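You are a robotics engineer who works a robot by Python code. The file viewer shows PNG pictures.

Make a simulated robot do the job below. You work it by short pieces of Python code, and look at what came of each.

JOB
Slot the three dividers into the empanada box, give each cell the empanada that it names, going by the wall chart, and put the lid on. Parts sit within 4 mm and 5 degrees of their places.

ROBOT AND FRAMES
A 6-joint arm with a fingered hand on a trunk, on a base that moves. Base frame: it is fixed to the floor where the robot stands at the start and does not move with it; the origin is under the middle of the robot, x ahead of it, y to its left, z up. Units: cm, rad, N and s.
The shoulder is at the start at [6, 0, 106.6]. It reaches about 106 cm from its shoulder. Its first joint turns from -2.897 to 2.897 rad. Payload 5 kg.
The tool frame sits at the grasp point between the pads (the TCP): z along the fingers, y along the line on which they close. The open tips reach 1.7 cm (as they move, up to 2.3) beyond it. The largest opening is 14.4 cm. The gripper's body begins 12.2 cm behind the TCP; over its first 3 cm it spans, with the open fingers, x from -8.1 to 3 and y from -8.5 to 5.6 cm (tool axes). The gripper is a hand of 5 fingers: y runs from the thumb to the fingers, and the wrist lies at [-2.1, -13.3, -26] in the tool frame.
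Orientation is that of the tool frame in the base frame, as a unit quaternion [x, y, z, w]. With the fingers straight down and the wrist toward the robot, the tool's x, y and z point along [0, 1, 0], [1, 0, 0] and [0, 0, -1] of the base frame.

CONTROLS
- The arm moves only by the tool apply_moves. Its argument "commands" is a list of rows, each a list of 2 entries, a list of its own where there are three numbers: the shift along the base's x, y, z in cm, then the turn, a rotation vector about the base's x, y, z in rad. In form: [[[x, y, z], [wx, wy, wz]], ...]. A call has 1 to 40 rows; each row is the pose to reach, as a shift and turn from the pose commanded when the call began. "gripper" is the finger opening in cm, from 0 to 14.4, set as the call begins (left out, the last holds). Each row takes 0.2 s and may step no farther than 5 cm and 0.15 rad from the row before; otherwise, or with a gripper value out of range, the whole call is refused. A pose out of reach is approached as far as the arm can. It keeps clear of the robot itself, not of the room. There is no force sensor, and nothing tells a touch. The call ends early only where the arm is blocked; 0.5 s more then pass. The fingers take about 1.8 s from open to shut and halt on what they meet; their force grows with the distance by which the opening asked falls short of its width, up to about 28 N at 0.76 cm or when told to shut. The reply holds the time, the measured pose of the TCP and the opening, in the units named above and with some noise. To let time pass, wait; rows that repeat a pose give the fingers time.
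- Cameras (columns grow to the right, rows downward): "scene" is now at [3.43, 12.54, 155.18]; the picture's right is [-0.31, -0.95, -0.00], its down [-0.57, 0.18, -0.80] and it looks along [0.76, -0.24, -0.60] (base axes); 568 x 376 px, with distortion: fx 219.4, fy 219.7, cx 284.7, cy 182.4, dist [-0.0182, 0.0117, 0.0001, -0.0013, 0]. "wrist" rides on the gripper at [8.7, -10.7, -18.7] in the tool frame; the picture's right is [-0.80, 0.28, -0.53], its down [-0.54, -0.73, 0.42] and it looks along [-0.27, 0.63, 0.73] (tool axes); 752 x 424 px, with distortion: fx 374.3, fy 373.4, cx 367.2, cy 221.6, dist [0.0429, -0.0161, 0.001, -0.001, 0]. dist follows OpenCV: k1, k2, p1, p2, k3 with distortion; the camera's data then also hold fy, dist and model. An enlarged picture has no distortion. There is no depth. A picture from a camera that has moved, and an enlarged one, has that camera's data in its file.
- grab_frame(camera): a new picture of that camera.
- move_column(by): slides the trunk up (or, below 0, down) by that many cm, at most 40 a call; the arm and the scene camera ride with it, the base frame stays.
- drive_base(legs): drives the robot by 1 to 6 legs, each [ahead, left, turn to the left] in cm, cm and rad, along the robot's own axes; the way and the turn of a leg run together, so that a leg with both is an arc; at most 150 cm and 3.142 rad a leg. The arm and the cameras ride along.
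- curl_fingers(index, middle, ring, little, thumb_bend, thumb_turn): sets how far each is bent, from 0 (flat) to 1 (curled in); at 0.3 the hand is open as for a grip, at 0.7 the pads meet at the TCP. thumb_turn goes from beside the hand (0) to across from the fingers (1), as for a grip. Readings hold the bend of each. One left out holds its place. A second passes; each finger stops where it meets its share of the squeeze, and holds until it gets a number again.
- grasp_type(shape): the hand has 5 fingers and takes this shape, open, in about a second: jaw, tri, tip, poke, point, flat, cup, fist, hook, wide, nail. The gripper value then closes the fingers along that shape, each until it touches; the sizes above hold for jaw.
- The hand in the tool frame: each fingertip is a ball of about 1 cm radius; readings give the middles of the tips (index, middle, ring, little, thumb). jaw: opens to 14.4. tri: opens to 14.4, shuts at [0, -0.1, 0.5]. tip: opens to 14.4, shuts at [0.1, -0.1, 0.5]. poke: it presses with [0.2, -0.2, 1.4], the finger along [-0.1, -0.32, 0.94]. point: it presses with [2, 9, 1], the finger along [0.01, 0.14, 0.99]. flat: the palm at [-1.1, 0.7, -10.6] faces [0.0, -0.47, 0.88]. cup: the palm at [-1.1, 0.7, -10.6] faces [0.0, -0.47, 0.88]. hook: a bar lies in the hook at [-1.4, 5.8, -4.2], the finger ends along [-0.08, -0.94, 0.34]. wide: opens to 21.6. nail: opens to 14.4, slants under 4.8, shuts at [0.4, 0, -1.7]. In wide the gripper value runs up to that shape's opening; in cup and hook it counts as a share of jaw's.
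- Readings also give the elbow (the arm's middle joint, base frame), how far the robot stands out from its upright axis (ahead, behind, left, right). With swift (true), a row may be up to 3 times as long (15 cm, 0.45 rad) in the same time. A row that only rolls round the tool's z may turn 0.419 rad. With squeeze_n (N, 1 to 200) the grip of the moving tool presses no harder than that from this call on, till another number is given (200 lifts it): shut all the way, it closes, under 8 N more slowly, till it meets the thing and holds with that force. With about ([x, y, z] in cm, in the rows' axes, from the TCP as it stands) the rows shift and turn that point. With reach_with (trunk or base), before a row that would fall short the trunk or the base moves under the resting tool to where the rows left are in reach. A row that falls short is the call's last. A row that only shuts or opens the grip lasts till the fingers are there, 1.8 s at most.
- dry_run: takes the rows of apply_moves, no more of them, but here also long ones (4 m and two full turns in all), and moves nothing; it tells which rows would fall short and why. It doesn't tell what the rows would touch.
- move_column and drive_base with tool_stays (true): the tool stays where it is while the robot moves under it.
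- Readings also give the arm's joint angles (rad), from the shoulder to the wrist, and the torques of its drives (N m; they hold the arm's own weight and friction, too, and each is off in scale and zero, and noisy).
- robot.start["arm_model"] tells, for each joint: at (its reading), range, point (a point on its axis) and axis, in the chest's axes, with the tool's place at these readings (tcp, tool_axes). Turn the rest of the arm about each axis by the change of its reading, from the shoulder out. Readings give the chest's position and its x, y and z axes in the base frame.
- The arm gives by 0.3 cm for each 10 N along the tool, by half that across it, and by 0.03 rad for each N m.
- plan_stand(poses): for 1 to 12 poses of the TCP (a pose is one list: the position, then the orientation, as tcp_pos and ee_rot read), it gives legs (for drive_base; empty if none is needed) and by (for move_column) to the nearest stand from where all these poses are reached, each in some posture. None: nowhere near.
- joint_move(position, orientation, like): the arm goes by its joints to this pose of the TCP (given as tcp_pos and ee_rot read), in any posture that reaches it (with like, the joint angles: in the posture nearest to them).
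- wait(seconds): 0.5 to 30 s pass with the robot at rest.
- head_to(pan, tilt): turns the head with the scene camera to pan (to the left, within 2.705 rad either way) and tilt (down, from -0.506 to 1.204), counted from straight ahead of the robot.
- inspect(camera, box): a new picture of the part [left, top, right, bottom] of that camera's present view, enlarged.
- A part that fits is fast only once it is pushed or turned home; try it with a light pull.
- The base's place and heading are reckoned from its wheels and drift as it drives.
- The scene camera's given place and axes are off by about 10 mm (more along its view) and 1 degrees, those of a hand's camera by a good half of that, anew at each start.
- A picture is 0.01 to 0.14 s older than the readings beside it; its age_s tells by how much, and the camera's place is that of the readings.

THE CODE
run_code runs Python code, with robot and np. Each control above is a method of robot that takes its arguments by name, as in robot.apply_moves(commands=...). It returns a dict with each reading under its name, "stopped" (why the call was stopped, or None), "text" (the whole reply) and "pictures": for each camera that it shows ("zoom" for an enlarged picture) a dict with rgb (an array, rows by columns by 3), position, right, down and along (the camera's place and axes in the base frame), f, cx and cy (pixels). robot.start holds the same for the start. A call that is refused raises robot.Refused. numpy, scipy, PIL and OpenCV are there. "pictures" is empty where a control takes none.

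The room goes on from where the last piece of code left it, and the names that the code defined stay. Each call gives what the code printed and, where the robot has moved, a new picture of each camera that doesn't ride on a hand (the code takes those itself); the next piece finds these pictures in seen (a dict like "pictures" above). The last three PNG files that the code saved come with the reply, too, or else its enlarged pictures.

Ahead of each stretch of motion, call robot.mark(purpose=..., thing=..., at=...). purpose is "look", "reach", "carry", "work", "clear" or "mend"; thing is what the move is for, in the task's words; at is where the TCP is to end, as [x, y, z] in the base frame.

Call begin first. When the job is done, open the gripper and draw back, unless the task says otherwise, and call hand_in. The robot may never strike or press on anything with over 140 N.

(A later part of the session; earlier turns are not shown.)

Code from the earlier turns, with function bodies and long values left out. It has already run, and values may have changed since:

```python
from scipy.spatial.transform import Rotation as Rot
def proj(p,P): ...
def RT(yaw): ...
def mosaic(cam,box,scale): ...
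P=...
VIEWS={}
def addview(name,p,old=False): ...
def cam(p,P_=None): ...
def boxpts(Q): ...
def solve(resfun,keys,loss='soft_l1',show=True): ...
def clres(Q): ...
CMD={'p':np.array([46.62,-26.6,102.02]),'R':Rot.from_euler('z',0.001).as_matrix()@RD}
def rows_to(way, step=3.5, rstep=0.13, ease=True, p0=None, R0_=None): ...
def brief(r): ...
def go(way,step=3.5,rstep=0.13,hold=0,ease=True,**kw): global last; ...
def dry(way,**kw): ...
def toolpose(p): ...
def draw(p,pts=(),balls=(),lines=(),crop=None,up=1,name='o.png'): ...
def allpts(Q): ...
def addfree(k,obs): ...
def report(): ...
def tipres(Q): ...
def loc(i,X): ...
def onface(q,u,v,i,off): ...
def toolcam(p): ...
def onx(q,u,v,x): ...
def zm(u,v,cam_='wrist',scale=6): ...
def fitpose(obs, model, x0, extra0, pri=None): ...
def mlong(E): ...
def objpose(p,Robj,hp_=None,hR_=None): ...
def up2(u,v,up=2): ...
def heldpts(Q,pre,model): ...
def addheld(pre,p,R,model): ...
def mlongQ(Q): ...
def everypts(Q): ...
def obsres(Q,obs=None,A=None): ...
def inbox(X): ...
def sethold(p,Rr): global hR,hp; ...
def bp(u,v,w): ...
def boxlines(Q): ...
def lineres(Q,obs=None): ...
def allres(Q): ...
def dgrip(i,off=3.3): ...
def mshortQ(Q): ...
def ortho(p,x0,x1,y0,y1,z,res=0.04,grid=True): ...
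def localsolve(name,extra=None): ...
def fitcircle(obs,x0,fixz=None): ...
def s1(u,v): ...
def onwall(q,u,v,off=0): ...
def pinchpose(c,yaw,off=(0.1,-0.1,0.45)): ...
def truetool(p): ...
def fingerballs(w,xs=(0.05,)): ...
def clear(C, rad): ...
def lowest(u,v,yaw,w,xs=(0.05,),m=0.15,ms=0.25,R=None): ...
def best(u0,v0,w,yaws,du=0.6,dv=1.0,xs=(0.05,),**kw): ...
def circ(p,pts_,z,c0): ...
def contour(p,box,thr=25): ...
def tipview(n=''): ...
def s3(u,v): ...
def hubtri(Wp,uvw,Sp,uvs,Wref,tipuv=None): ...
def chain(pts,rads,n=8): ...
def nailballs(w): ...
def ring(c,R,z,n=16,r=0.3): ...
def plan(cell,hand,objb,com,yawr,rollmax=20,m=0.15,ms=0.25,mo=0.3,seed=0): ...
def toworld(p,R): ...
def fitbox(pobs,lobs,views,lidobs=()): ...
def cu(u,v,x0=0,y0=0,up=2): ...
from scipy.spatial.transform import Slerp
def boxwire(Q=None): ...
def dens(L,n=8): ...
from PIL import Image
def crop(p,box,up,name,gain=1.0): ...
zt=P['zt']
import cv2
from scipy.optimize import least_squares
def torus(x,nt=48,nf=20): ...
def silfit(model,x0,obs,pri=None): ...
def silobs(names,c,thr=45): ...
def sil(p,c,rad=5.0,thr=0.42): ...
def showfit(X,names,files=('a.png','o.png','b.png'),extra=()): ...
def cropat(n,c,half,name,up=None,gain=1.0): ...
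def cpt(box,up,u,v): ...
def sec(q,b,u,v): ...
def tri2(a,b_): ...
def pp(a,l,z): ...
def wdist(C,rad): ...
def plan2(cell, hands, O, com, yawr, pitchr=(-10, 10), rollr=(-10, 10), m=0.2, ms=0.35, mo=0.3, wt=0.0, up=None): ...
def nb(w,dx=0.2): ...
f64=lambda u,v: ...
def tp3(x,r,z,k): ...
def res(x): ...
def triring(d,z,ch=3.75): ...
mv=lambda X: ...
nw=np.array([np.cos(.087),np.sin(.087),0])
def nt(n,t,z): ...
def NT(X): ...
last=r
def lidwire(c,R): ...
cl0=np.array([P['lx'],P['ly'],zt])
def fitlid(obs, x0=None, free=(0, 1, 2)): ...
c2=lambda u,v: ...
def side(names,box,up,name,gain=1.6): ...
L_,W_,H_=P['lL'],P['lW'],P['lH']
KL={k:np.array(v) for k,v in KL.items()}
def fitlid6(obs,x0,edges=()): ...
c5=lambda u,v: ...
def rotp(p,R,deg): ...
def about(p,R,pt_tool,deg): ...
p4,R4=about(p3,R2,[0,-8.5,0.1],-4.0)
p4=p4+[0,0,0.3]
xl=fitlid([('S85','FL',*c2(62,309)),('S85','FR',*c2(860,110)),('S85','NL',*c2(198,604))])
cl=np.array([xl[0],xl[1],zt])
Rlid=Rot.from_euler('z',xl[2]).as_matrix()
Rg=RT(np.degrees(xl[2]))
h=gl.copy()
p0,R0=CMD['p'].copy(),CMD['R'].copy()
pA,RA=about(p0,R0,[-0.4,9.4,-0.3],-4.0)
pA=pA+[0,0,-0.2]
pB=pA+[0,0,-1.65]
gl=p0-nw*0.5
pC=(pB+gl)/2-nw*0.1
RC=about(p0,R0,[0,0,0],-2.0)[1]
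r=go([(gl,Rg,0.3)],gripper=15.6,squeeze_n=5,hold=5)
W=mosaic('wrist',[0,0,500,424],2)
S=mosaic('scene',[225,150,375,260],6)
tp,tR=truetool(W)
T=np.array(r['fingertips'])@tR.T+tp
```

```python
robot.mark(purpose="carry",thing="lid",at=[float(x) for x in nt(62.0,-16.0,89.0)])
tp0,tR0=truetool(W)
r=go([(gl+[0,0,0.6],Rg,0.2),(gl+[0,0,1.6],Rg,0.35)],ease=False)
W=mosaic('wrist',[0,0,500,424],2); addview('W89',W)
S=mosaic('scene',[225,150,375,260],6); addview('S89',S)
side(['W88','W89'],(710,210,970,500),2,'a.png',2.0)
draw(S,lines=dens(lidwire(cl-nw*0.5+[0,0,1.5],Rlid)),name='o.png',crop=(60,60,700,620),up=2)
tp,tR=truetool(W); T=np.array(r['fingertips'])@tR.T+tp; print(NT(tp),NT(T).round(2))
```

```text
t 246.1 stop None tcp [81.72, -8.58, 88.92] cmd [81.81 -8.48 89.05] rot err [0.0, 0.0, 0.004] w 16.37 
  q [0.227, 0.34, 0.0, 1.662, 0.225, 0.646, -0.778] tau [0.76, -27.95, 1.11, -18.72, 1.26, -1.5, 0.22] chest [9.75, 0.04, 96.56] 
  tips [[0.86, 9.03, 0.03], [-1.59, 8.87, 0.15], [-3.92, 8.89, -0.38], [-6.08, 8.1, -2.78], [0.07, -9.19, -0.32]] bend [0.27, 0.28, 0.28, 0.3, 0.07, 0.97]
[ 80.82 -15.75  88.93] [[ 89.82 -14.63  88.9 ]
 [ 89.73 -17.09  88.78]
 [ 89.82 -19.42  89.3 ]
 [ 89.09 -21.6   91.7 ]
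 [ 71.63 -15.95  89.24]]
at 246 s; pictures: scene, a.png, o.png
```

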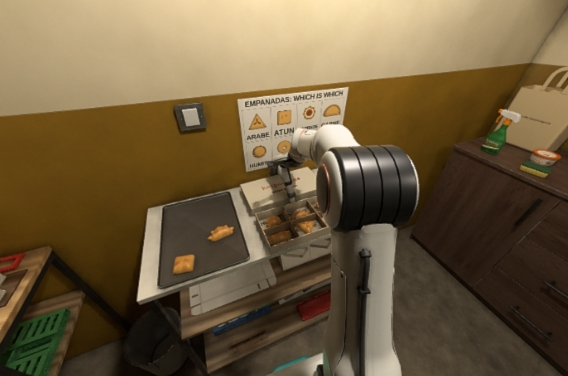

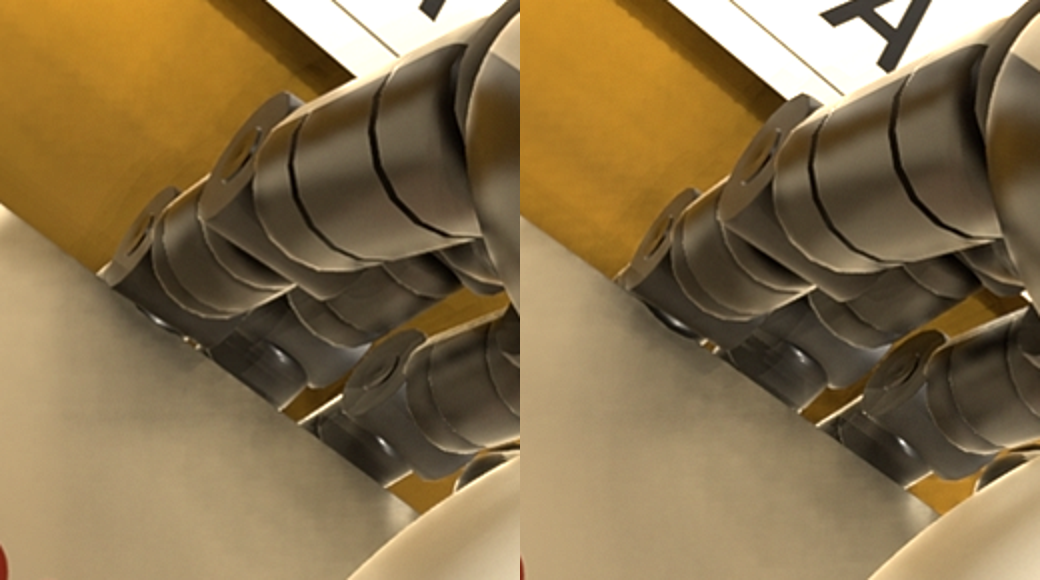

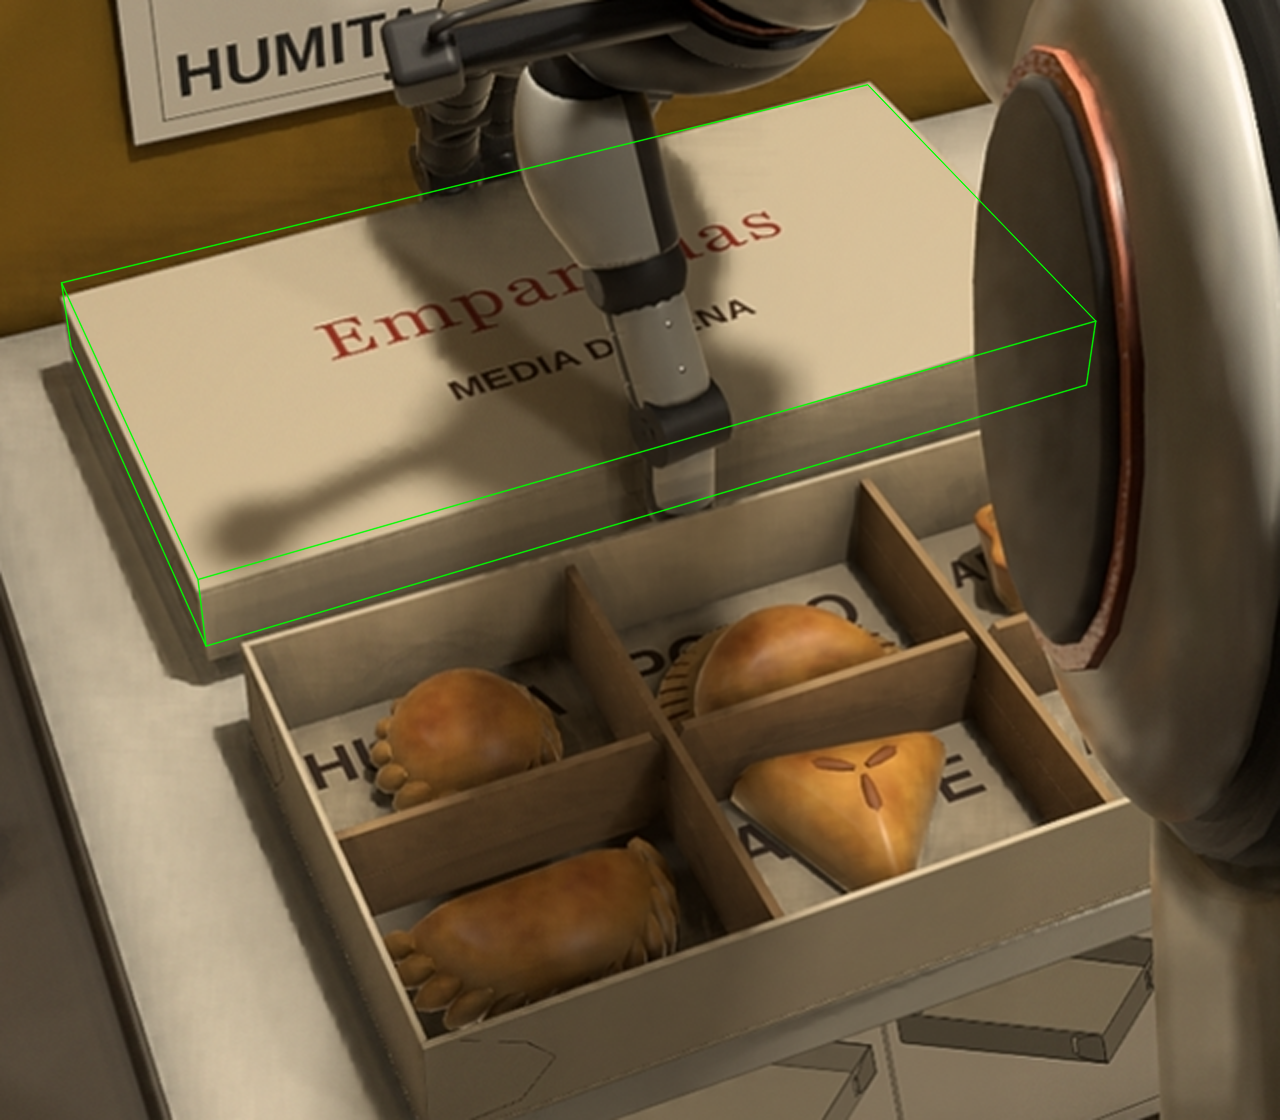

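```python
from scipy.ndimage import map_coordinates, gaussian_filter
bL,bW,bH,bt=P['bL'],P['bW'],P['bH'],P['bt']
EB={'rimN':([-bW+bt/2,bL,bH],[-bW+bt/2,-bL,bH]),'rimF':([bW-bt/2,bL,bH],[bW-bt/2,-bL,bH]),'rimL':([-bW,bL-bt/2,bH],[bW,bL-bt/2,bH]),'rimR':([-bW,-bL+bt/2,bH],[bW,-bL+bt/2,bH]),
    'vNL':([-bW,bL,0],[-bW,bL,bH]),'vFL':([bW,bL,0],[bW,bL,bH]),'vNR':([-bW,-bL,0],[-bW,-bL,bH]),'botN':([-bW,bL,0],[-bW,-bL,0]),'botL':([-bW,bL,0],[bW,bL,0]),'topN':([-bW,bL,bH],[-bW,-bL,bH])}
EL={'tF':(KL['FL'],KL['FR']),'tL':(KL['NL'],KL['FL']),'tR':(KL['NR'],KL['FR']),'tN':(KL['NL'],KL['NR']),'bN':(KL['NLb'],KL['NRb']),'bL':(KL['NLb'],KL['FLb']),'vNL':(KL['NLb'],KL['NL']),'vNR':(KL['NRb'],KL['NR']),'vFL':(KL['FLb'],KL['FL'])}
def camoff(n,o):
    q=dict(cam(VIEWS[n])); Q=Rot.from_rotvec(o[3:]).as_matrix()
    q['position']=np.array(q['position'])+o[:3]
    for k in('right','down','along'): q[k]=Q@np.array(q[k])
    return q
def poseB(x): return np.array([x[0],x[1],zt]),Rot.from_euler('z',x[2],degrees=True).as_matrix()
def poseL(x): return np.array(x[:3]),Rot.from_euler('ZYX',x[3:6],degrees=True).as_matrix()
def edgepts(E,pose,s): 
    a,b=np.array(E[0],float),np.array(E[1],float); return (a+np.outer(s,b-a))@pose[1].T+pose[0]
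GR={}
def detect(n,q,E,pose,s,kind,rng):
    if n not in GR: GR[n]=gaussian_filter(VIEWS[n]['rgb'].astype(float),(0.8,0.8,0))
    im=GR[n]; uv=proj(q,edgepts(E,pose,s)); uv2=proj(q,edgepts(E,pose,s+1e-3)); out=[]
    k=np.arange(-rng-2,rng+2.01,0.25)
    for a,b,si in zip(uv,uv2,s):
        d=(b-a)/np.linalg.norm(b-a); nn=np.array([-d[1],d[0]])
        if not(rng+5<a[0]<im.shape[1]-rng-5 and rng+5<a[1]<im.shape[0]-rng-5): continue
        pr=np.mean([np.stack([map_coordinates(im[...,c],[a[1]+k*nn[1]+j*d[1],a[0]+k*nn[0]+j*d[0]],order=1) for c in range(3)],1) for j in(-3,-1.5,0,1.5,3)],0)
        if kind=='r': g=pr.sum(1); g=2*g[8:-8]-g[:-16]-g[16:]; kk=k[8:-8]
        else:
            g=pr[8:]-pr[:-8]; kk=k[4:-4]
            g={'e':np.linalg.norm(g,axis=1),'+':g.sum(1),'-':-g.sum(1)}[kind]
        i=int(np.argmax(g))
        if i<1 or i>len(g)-2 or g[i]<2.5: continue
        out.append((si,a+kk[i]*nn))
    return out
def jointfit(spec,xb,xl,views,rngs=(7,4,3),fixbox=False,verbose=True):
    offs={n:np.zeros(6) for n in views}; xb=np.array(xb,float); xl=np.array(xl,float); xb0=xb.copy()
    wv=[n for n in views if views[n]]
    for rng in rngs:
        D=[]
        for n,ob,key,s0,s1,kind in spec:
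            E=(EB if ob=='B' else EL)[key]; pose=poseB(xb) if ob=='B' else poseL(xl)
            m=max(4,int(np.linalg.norm(np.array(E[1])-np.array(E[0]))*(s1-s0)*1.5))
            f=detect(n,camoff(n,offs[n]),E,pose,np.linspace(s0,s1,m),kind,rng)
            if f: D.append((n,ob,key,E,np.array([a for a,b in f]),np.array([b for a,b in f])))
        def un(x): return x[:3],x[3:9],{n:(x[9+6*wv.index(n):15+6*wv.index(n)] if n in wv else np.zeros(6)) for n in views}
        def res(x,split=False):
            b,l,o=un(x); qs={n:camoff(n,o[n]) for n in views}; out=[]
            for n,ob,key,E,s,uv in D:
                pose=poseB(b) if ob=='B' else poseL(l)
                a=proj(qs[n],edgepts(E,pose,s)); d=proj(qs[n],edgepts(E,pose,s+1e-3))-a; d/=np.linalg.norm(d,axis=1)[:,None]; w=uv-a
                out.append((d[:,0]*w[:,1]-d[:,1]*w[:,0])*min(1,3/np.sqrt(len(s)))/0.6)
            if split: return out
            for n in wv: out.append(o[n]/np.array(views[n]))
            out.append((b-xb0)/(np.array([.02,.02,.05]) if fixbox else 9))
            return np.concatenate(out)
        s=least_squares(res,np.concatenate([xb,xl]+[offs[n] for n in wv]),loss='soft_l1',x_scale='jac')
        xb,xl,offs=un(s.x)
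    if verbose:
        print(' | '.join('%s %s %s n%d %.1f/%.1f'%(d[0],d[1],d[2],len(r_),np.median(r_)*0.6/min(1,3/np.sqrt(len(r_))),np.std(r_)*0.6/min(1,3/np.sqrt(len(r_)))) for d,r_ in zip(D,res(s.x,True))))
        print('box',NT([xb[0],xb[1],0])[:2].round(2),xb[2].round(2),' lid',NT(xl[:3]).round(2),xl[3:].round(2),{n:offs[n].round(3) for n in wv})
        cb,Rb_=poseB(xb); cL,RL=poseL(xl)
        print(' lid bottom corners minus nominal (u,v,z over rim):',{k:((RL@KL[k]+cL-cb)@Rb_-KL[k]-[0,0,bH]).round(2) for k in('NLb','FLb','NRb','FRb')})
    return xb,xl,offs,D
def showjoint(n,xb,xl,offs,D,name,box=None,up=1,gain=1.2):
    q=camoff(n,offs[n]); im=np.clip(VIEWS[n]['rgb']*gain,0,255).astype(np.uint8); box=box or (0,0,im.shape[1],im.shape[0])
    im=np.array(Image.fromarray(im).crop(box).resize(((box[2]-box[0])*up,(box[3]-box[1])*up),Image.BICUBIC))
    T=lambda uv:(((np.array(uv)-box[:2]+.5)*up-.5)*16).round().astype(int)
    for d in D:
        if d[0]!=n: continue
        pose=poseB(xb) if d[1]=='B' else poseL(xl)
        cv2.polylines(im,[T(proj(q,edgepts(d[3],pose,np.linspace(0,1,20))))],False,(0,255,0) if d[1]=='B' else (0,200,255),1,cv2.LINE_AA,4)
        for uv in d[5]: cv2.circle(im,tuple(T(uv)),32,(255,0,0),-1,cv2.LINE_AA,4)
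    Image.fromarray(im).save(name)
c_,R_=fitlid6([('S89','FL',*c2(64,296)),('S89','NL',*c2(201,592)),('S89','NLb',*c2(209,657)),('S89','FR',*c2(868,83))],np.r_[cl+[0,0,1.3],6.4,0,0])
b0=nt(61.9,-16.45,0); xb=[b0[0],b0[1],5.5]
xl=np.r_[cl-nw*0.6+[0,0,1.25],6.3,0,-1.0]
WP=[.15,.15,.15,.004,.004,.004]
spec=[('S89','B','rimN',0.02,0.66,'r'),('S89','B','rimF',0.02,0.75,'r'),('S89','B','rimL',0.05,0.95,'r'),('S89','B','vNL',0.15,0.85,'e'),('S89','B','vFL',0.3,0.8,'e'),('S89','B','botN',0.3,0.68,'e'),
 ('S89','L','tF',0.02,0.3,'e'),('S89','L','tF',0.75,0.98,'e'),('S89','L','tL',0.05,0.95,'e'),('S89','L','tR',0.55,0.97,'e'),('S89','L','tN',0.62,0.84,'e'),('S89','L','tN',0.02,0.2,'e'),('S89','L','vNL',0.2,0.8,'e'),
 ('W89','L','tF',0.02,0.35,'e'),('W89','L','tL',0.35,0.97,'e')]
xb,xl,offs,D=jointfit(spec,xb,xl,{'S89':None,'W89':WP},rngs=(8,4,3))
showjoint('S89',xb,xl,offs,D,'o.png',(60,60,700,660),2); showjoint('W89',xb,xl,offs,D,'a.png')
```

```text
lid [ 81.03 -16.09  87.73] yaw,pitch,roll [ 6.42  0.18 -1.17] [ 0.  -0.1 -0.5 -0.1  0.5  0.2 -0.1  0.1]
S89 B rimN n29 -0.5/0.3 | S89 B rimF n33 -0.0/0.4 | S89 B rimL n20 -0.2/0.1 | S89 B vNL n3 0.4/0.2 | S89 B vFL n4 -0.2/1.2 | S89 B botN n13 0.4/0.9 | S89 L tF n13 -0.0/0.1 | S89 L tF n10 -0.0/0.1 | S89 L tL n21 -0.1/0.1 | S89 L tR n10 0.2/0.3 | S89 L tN n10 -0.0/0.1 | S89 L tN n8 -0.1/0.1 | S89 L vNL n4 0.2/0.0 | W89 L tF n15 0.0/0.1 | W89 L tL n15 0.0/0.2
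box [ 62.08 -16.45] 5.82  lid [ 80.5  -15.88  88.21] [ 6.48  0.67 -1.19] {'W89': array([ 0.02,  0.31,  0.11, -0.  , -0.  ,  0.  ])}
 lid bottom corners minus nominal (u,v,z over rim): {'NLb': array([18.24,  0.21, -2.58]), 'FLb': array([18.24,  0.39, -2.76]), 'NRb': array([18.61,  0.21, -1.92]), 'FRb': array([18.61,  0.4 , -2.11])}
at 246 s; pictures: o.png, a.png
```

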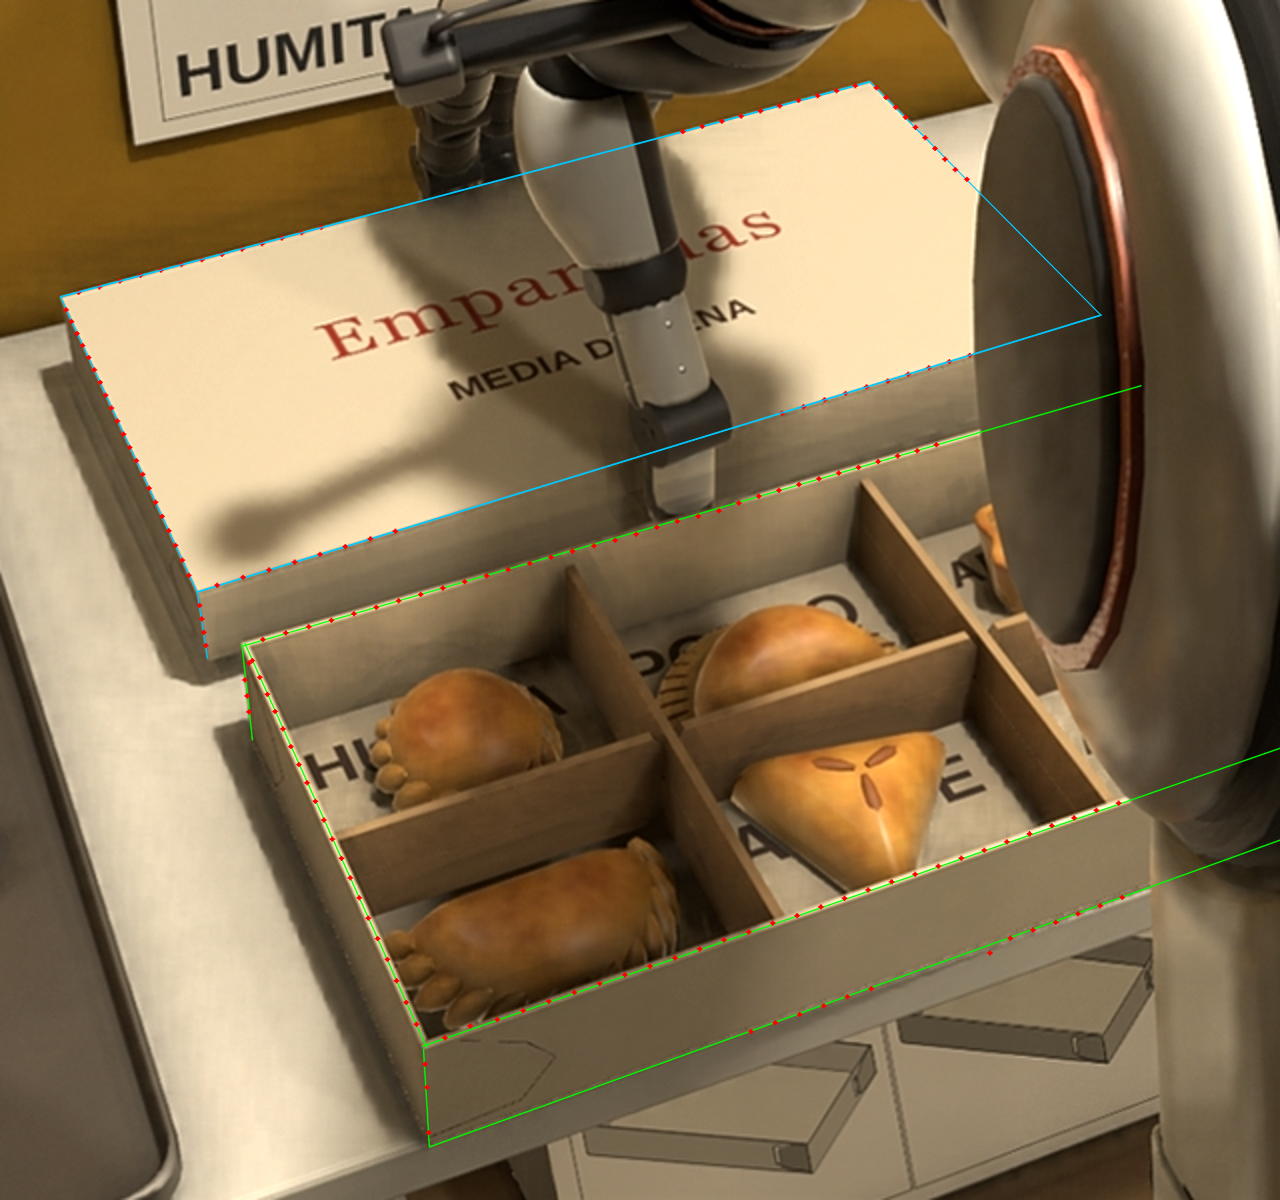

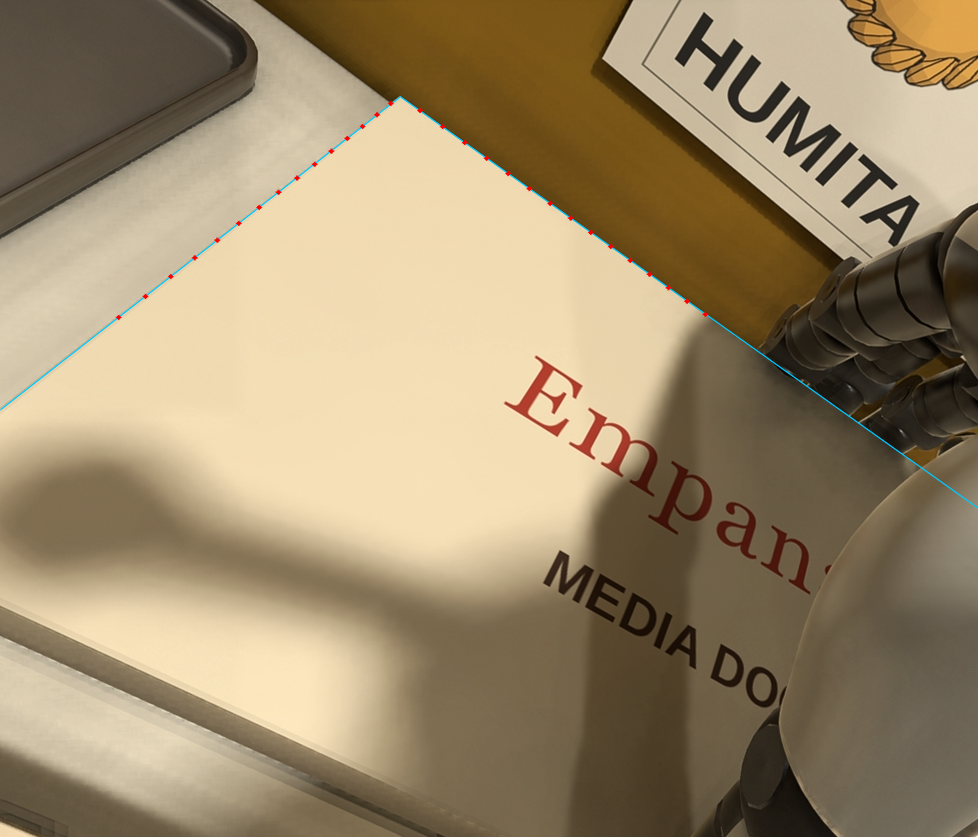

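```python
xb_orig=[66.2,-10.69,4.9]; xl_orig=np.r_[cl0,np.degrees(P['la']),0,0]
sets=[]
sp=[('S42','B','rimN',0.02,0.98,'r'),('S42','B','rimF',0.02,0.6,'r'),('S42','B','rimL',0.05,0.95,'r'),('S42','B','rimR',0.05,0.35,'r'),('S42','B','vNL',0.15,0.85,'e'),('S42','B','vNR',0.15,0.85,'e'),('S42','B','botN',0.1,0.95,'e'),
    ('S42','L','tF',0.3,0.98,'e'),('S42','L','tR',0.4,0.97,'e'),('S42','L','tN',0.05,0.6,'e'),
    ('W42','B','rimF',0.45,0.97,'r'),('W42','L','tN',0.5,0.97,'e'),('W42','L','bN',0.5,0.95,'e'),('W42','L','vNR',0.1,0.9,'e'),('W42','L','tR',0.02,0.12,'e')]
sets.append(jointfit(sp,xb_orig,xl_orig,{'S42':None,'W42':WP},rngs=(7,3,2)))
showjoint('S42',*sets[-1],'o.png',None,2)
sp=[('S72','B','rimN',0.02,0.66,'r'),('S72','B','rimF',0.02,0.75,'r'),('S72','B','rimL',0.05,0.95,'r'),('S72','B','vNL',0.15,0.85,'e'),('S72','B','botN',0.1,0.68,'e'),
 ('S72','L','tF',0.02,0.4,'e'),('S72','L','tF',0.75,0.98,'e'),('S72','L','tL',0.05,0.95,'e'),('S72','L','tR',0.05,0.97,'e'),('S72','L','tN',0.62,0.97,'e'),('S72','L','tN',0.02,0.2,'e'),('S72','L','vNL',0.2,0.8,'e'),('S72','L','vNR',0.4,0.9,'e'),
 ('W72','L','tF',0.02,0.38,'e'),('W72','L','tL',0.05,0.97,'e'),('W72','L','tN',0.02,0.42,'e'),('W72','L','bN',0.02,0.42,'e'),('W72','B','rimF',0.02,0.45,'r')]
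sets.append(jointfit(sp,xb_orig,xl_orig,{'S72':None,'W72':WP},rngs=(7,3,2)))
showjoint('W72',*sets[-1],'a.png',(0,100,1000,840))
DD_=sets[0][3]+sets[1][3]; vn=['S42','W42','S72','W72']
def resd(x,split=False):
    pb=poseB(x[:3]); pl=poseL([x[3],x[4],zt,x[5],0,0]); sb=x[6:9]/[bW,bL,bH]; sl=x[9:12]/[W_,L_,H_]
    qs={n:camoff(n,x[12+6*i:18+6*i]) for i,n in enumerate(vn)}; out=[]
    for n,ob,key,E,s,uv in DD_:
        E2=[np.array(e)*(sb if ob=='B' else sl) for e in E]; pose=pb if ob=='B' else pl
        a=proj(qs[n],edgepts(E2,pose,s)); d=proj(qs[n],edgepts(E2,pose,s+1e-3))-a; d/=np.linalg.norm(d,axis=1)[:,None]; w=uv-a
        out.append((d[:,0]*w[:,1]-d[:,1]*w[:,0])*min(1,3/np.sqrt(len(s)))/0.6)
    if split: return out
    for i,n in enumerate(vn): out.append(x[12+6*i:18+6*i]/np.array(WP if n[0]=='W' else [.05,.05,.05,.0007,.0007,.0007]))
    out.append((x[6:12]-[bW,bL,bH,W_,L_,H_])/0.15)
    return np.concatenate(out)
s=least_squares(resd,np.r_[xb_orig,cl0[:2],6.36,bW,bL,bH,W_,L_,H_,np.zeros(24)],loss='soft_l1',x_scale='jac')
print(s.x[:6].round(2),'box W,L,H',s.x[6:9].round(3),'lid',s.x[9:12].round(3),'was',np.round([bW,bL,bH,W_,L_,H_],3)); print(s.x[12:].reshape(4,6).round(3))
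print(' | '.join('%s %s %s %.1f'%(d[0],d[1],d[2],np.median(r_)*0.6/min(1,3/np.sqrt(len(r_)))) for d,r_ in zip(DD_,resd(s.x,True))))
dims=s.x[6:12].copy()
```

```text
S42 B rimN n44 -0.6/0.2 | S42 B rimF n26 -0.3/0.1 | S42 B rimL n20 -0.0/0.2 | S42 B vNL n4 0.2/0.1 | S42 B vNR n4 -0.3/0.1 | S42 B botN n39 1.4/0.7 | S42 L tF n32 0.0/0.1 | S42 L tR n13 -0.0/0.2 | S42 L tN n26 0.2/0.1 | W42 B rimF n24 0.0/0.0 | W42 L tN n22 0.0/0.2 | W42 L bN n21 0.1/0.1 | W42 L vNR n4 -0.6/0.3 | W42 L tR n3 0.3/0.1
box [ 64.93 -16.38] 4.73  lid [ 83.3  -15.77  86.68] [ 6.46 -0.02 -0.19] {'W42': array([ 0.22, -0.32, -0.77, -0.  , -0.01, -0.  ])}
 lid bottom corners minus nominal (u,v,z over rim): {'NLb': array([17.89,  0.45, -3.93]), 'FLb': array([17.88,  0.94, -3.93]), 'NRb': array([18.85,  0.46, -3.83]), 'FRb': array([18.84,  0.95, -3.82])}
S72 B rimN n29 -0.5/0.1 | S72 B rimF n31 -0.2/0.5 | S72 B rimL n20 -0.2/0.1 | S72 B vNL n4 0.3/0.3 | S72 B botN n25 0.7/0.7 | S72 L tF n18 0.0/0.1 | S72 L tF n7 -0.2/0.1 | S72 L tL n21 -0.0/0.1 | S72 L tR n22 -0.3/0.4 | S72 L tN n16 -0.0/0.0 | S72 L tN n8 -0.1/0.0 | S72 L vNL n2 0.3/0.3 | S72 L vNR n2 2.7/0.1 | W72 L tF n17 -0.0/0.1 | W72 L tL n22 0.0/0.4 | W72 L tN n18 -0.2/0.7 | W72 L bN n18 0.3/0.9 | W72 B rimF n19 -0.0/0.1
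box [ 64.93 -16.38] 4.79  lid [ 83.27 -15.8   86.69] [ 6.68 -0.09  0.17] {'W72': array([-0.2 ,  0.15,  0.01, -0.  , -0.  ,  0.  ])}
 lid bottom corners minus nominal (u,v,z over rim): {'NLb': array([17.82,  0.37, -3.83]), 'FLb': array([17.81,  0.91, -3.8 ]), 'NRb': array([18.87,  0.39, -3.92]), 'FRb': array([18.86,  0.92, -3.89])}
[ 66.04 -10.64   4.76  84.31  -8.51   6.57] box W,L,H [ 7.75 15.42  4.16] lid [ 8.13 15.81  3.02] was [ 7.76 15.46  4.07  8.11 15.83  2.8 ]
[[ 0.01 -0.01 -0.02 -0.   -0.    0.  ]
 [ 0.56 -0.14 -0.02 -0.    0.02 -0.  ]
 [-0.01  0.01  0.   -0.   -0.   -0.  ]
 [-0.07  0.07  0.38 -0.    0.01  0.  ]]
S42 B rimN -0.3 | S42 B rimF 0.1 | S42 B rimL -0.1 | S42 B vNL 0.2 | S42 B vNR -0.0 | S42 B botN 0.6 | S42 L tF 0.0 | S42 L tR -0.0 | S42 L tN -0.1 | W42 B rimF 0.1 | W42 L tN -0.1 | W42 L bN -0.1 | W42 L vNR 0.4 | W42 L tR -0.2 | S72 B rimN -0.2 | S72 B rimF 0.1 | S72 B rimL -0.3 | S72 B vNL 0.4 | S72 B botN -0.0 | S72 L tF -0.0 | S72 L tF 0.0 | S72 L tL -0.1 | S72 L tR -0.3 | S72 L tN -0.0 | S72 L tN -0.3 | S72 L vNL 0.4 | S72 L vNR 2.8 | W72 L tF -0.0 | W72 L tL 0.0 | W72 L tN 0.2 | W72 L bN -0.1 | W72 B rimF -0.2
at 246 s; pictures: o.png, a.png
```

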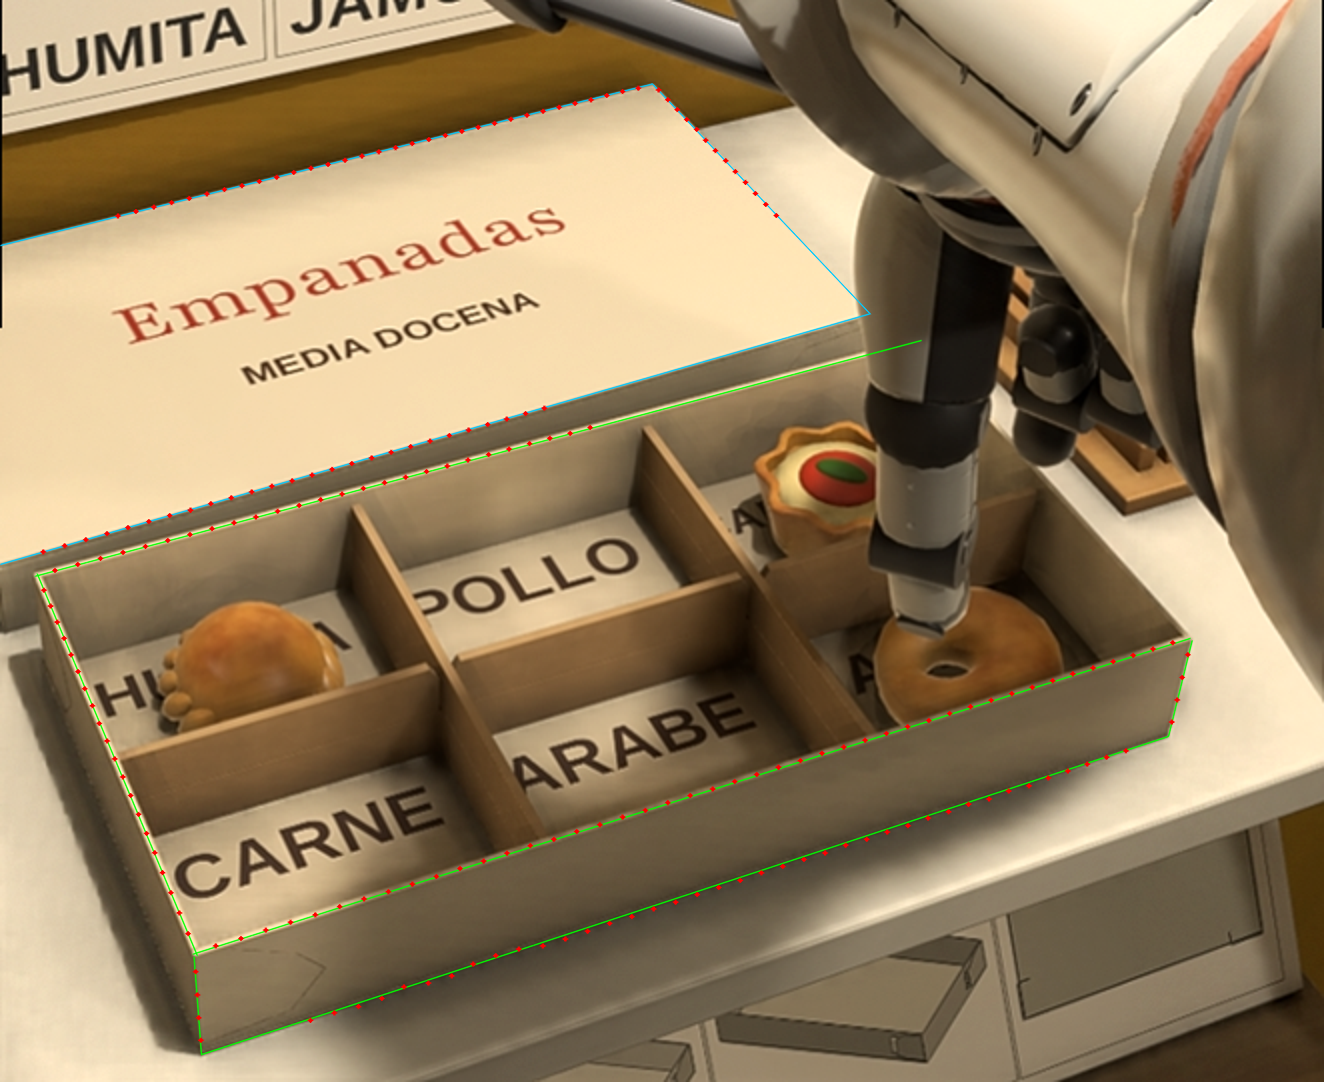

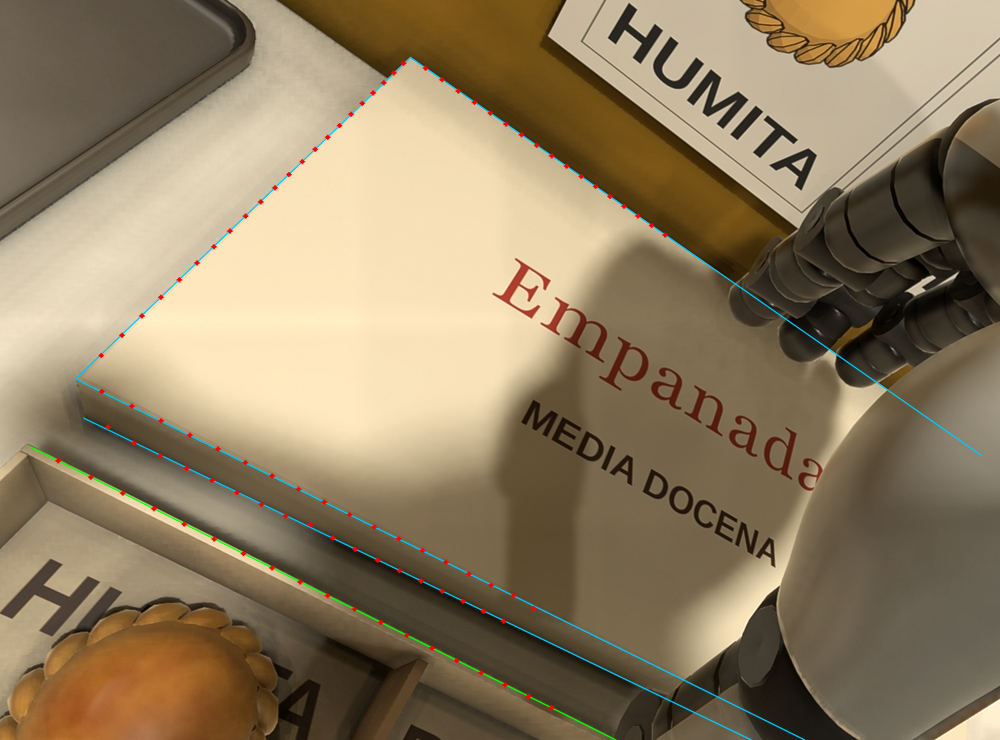

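```python
print(CMD)
print({k:v for k,v in last.items() if k not in('pictures','text')})
s=mosaic('scene',[225,150,375,260],6); w=mosaic('wrist',[0,0,752,424],2)
Image.fromarray(s['rgb']).save('s.png'); Image.fromarray(w['rgb']).save('w.png')
```

```text
{'p': array([81.81, -8.48, 89.05]), 'R': array([[-0.11,  0.99,  0.  ],
       [ 0.99,  0.11,  0.  ],
       [ 0.  ,  0.  , -1.  ]])}
{'stopped': None, 'time_s': 246.1, 'tcp_pos': [81.72, -8.58, 88.92], 'ee_rot': [0.665, 0.747, 0.0, 0.0], 'gripper_width': 16.37, 'shape': 'wide', 'bend': [0.27, 0.28, 0.28, 0.3, 0.07, 0.97], 'fingertips': [[0.86, 9.03, 0.03], [-1.59, 8.87, 0.15], [-3.92, 8.89, -0.38], [-6.08, 8.1, -2.78], [0.07, -9.19, -0.32]], 'joint angles': [0.227, 0.34, 0.0, 1.662, 0.225, 0.646, -0.778], 'joint torques': [0.76, -27.95, 1.11, -18.72, 1.26, -1.5, 0.22], 'elbow': [30.78, -3.56, 128.76], "joints allow a turn about the tool's z of": [0.175, -1.571], 'trunk travel left (down, up)': [-37.5, 21.5], 'robot x, y, heading': [9.93, 0.07, 0.002], 'stands out': [83.6, 31.9, 31.9, 31.9], 'chest position': [9.75, 0.04, 96.56], 'chest axes': [[1.0, 0.0011, -0.0012], [-0.0011, 1.0, -0.0001], [0.0012, 0.0001, 1.0]], 'head pan, tilt': [-0.311, 0.646]}
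at 246 s; pictures: s.png, w.png
```

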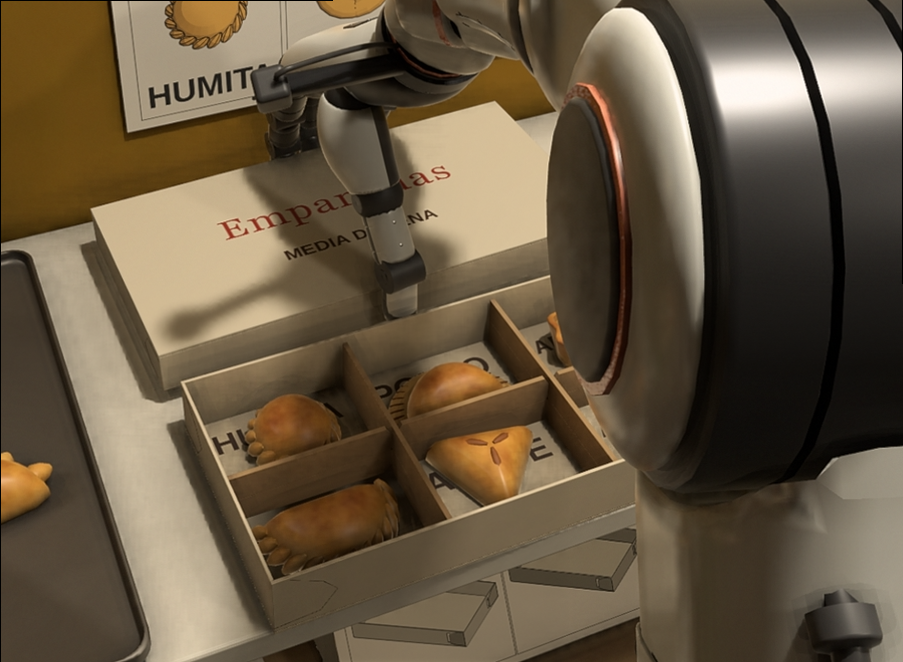

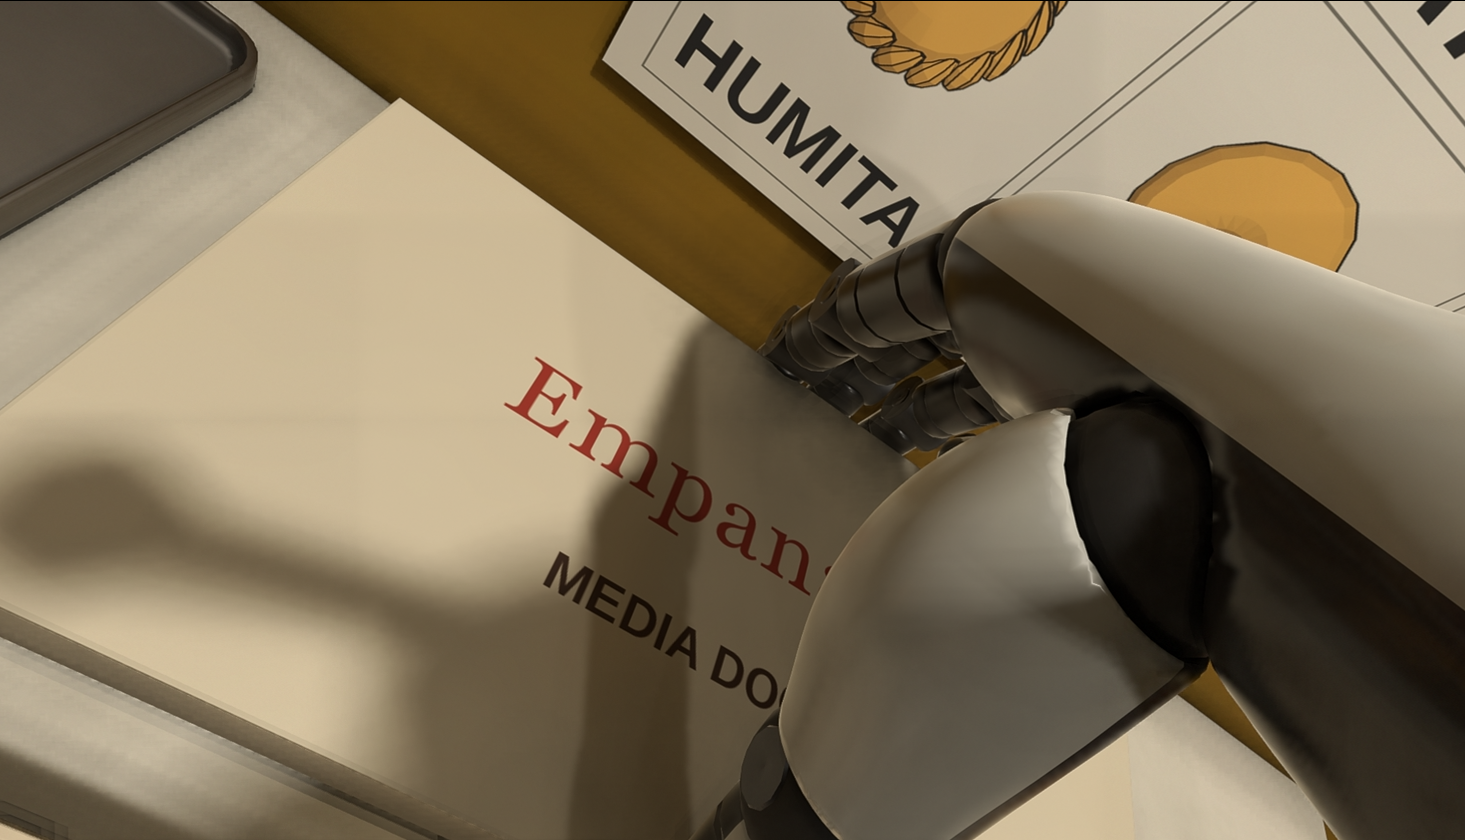

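```python
p0=CMD['p'].copy(); R0=CMD['R'].copy()
nb=np.array([np.cos(np.radians(5.82)),np.sin(np.radians(5.82)),0]); tb=np.array([-nb[1],nb[0],0])
Rl=Rot.from_rotvec(nb*np.radians(1.2)).as_matrix()@Rot.from_euler('z',-0.63,degrees=True).as_matrix()@R0
pov=np.array([63.37,-10.66,92.6])
way=[(p0+[0,0,1.5]-0.1*nb,R0,1.0),(p0+[0,0,3.7]-0.35*nb,R0,1.3),(p0+[0,0,4.6]-2.0*nb,Slerp([0,1],Rot.from_matrix([R0,Rl]))(0.2).as_matrix(),1.6),(pov+2.0*nb+[0,0,0.9],Rl,2.2),(pov,Rl,1.2)]
dry(way)
robot.mark(purpose='carry',thing='lid',at=pov.tolist())
r=go(way,hold=1)
print(r['fingertips'],r['gripper_width'])
s=mosaic('scene',[225,160,375,270],6); w=mosaic('wrist',[0,0,500,424],2)
addview('S90',s); addview('W90',w)
Image.fromarray(s['rgb']).save('s.png'); Image.fromarray(w['rgb']).save('w.png')
```

```text
every row is in reach
fingertips at the last pose, as now bent (base frame): [[72.4, -8.8, 92.6], [72.4, -11.3, 92.4], [72.5, -13.6, 92.8], [72.2, -15.9, 95.2], [54.2, -11.6, 92.8]]
t 249.6 stop None tcp [63.3, -10.57, 92.48] cmd [ 63.37 -10.66  92.6 ] rot err [-0.006, 0.003, 0.001] w 16.35 
  q [0.4, -0.145, 0.0, 2.147, 0.339, 0.737, -1.037] tau [0.16, -16.84, 1.38, -18.56, 1.46, -0.88, 0.24] chest [9.68, 0.06, 96.63] 
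  tips [[0.9, 9.13, -0.12], [-1.59, 8.87, 0.15], [-3.98, 8.75, -0.15], [-6.08, 8.1, -2.78], [0.04, -9.07, -0.31]] bend [0.27, 0.27, 0.28, 0.3, 0.08, 0.97]
[[0.9, 9.13, -0.12], [-1.59, 8.87, 0.15], [-3.98, 8.75, -0.15], [-6.08, 8.1, -2.78], [0.04, -9.07, -0.31]] 16.35
at 250 s; pictures: scene, s.png, w.png
```

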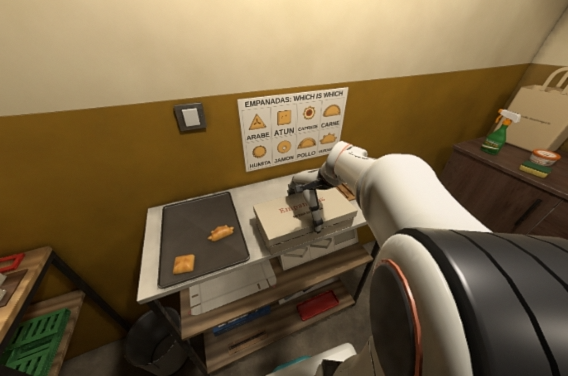

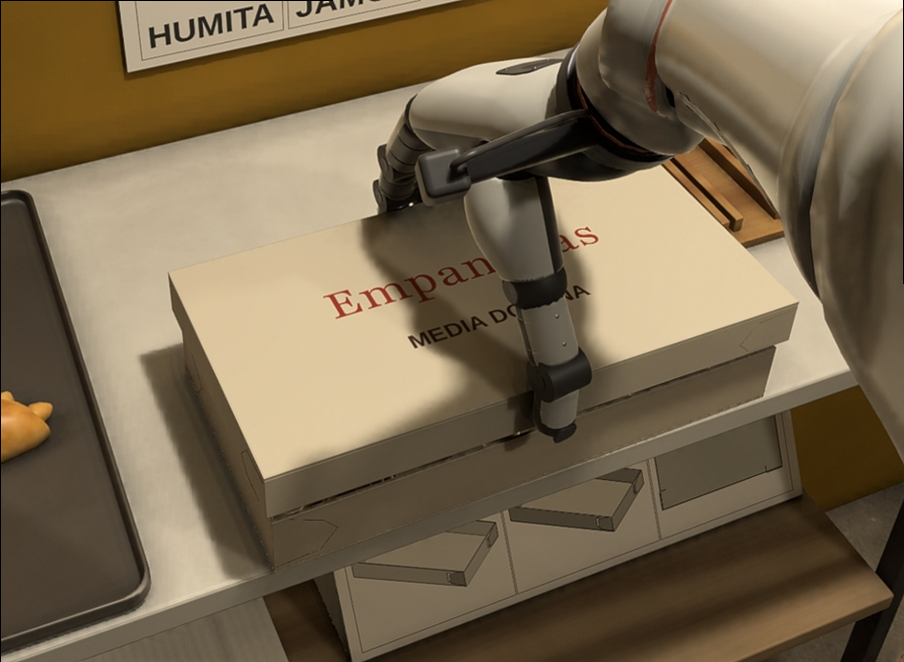

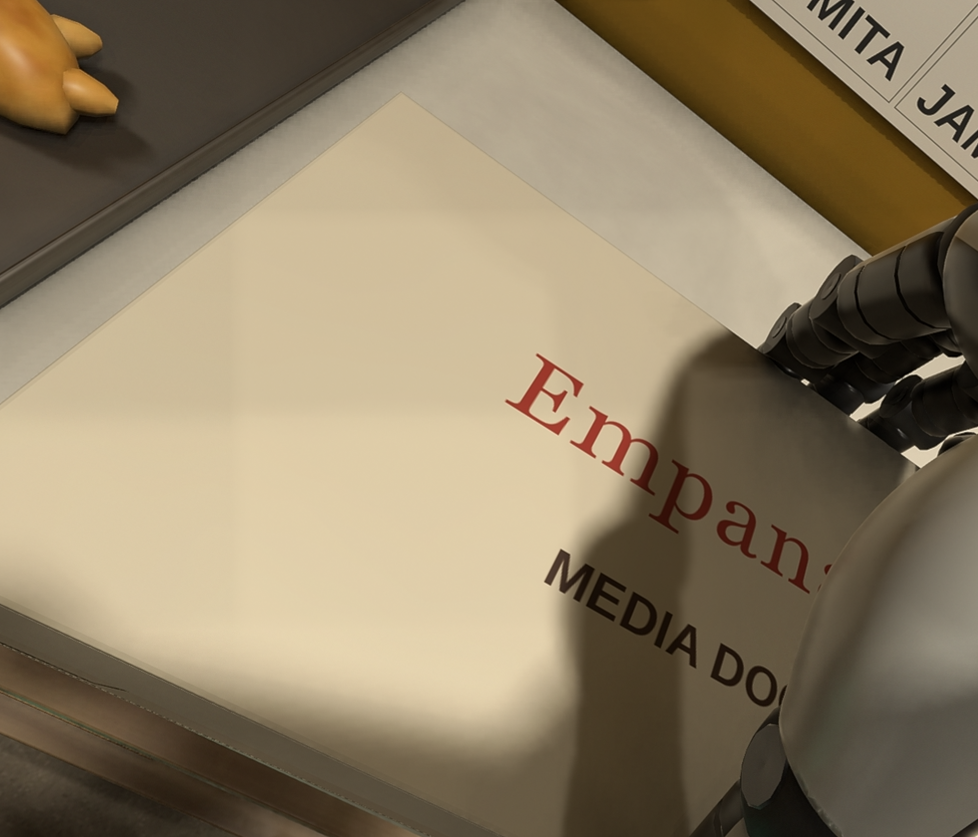

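```python
crop(VIEWS['W90'],(0,560,520,836),3,'c1.png',1.8)
crop(VIEWS['S90'],(150,250,400,590),3,'c2.png',1.4)
crop(VIEWS['S90'],(600,240,860,440),4,'c3.png',1.4)
```

```text
at 250 s; pictures: c1.png, c2.png, c3.png
```

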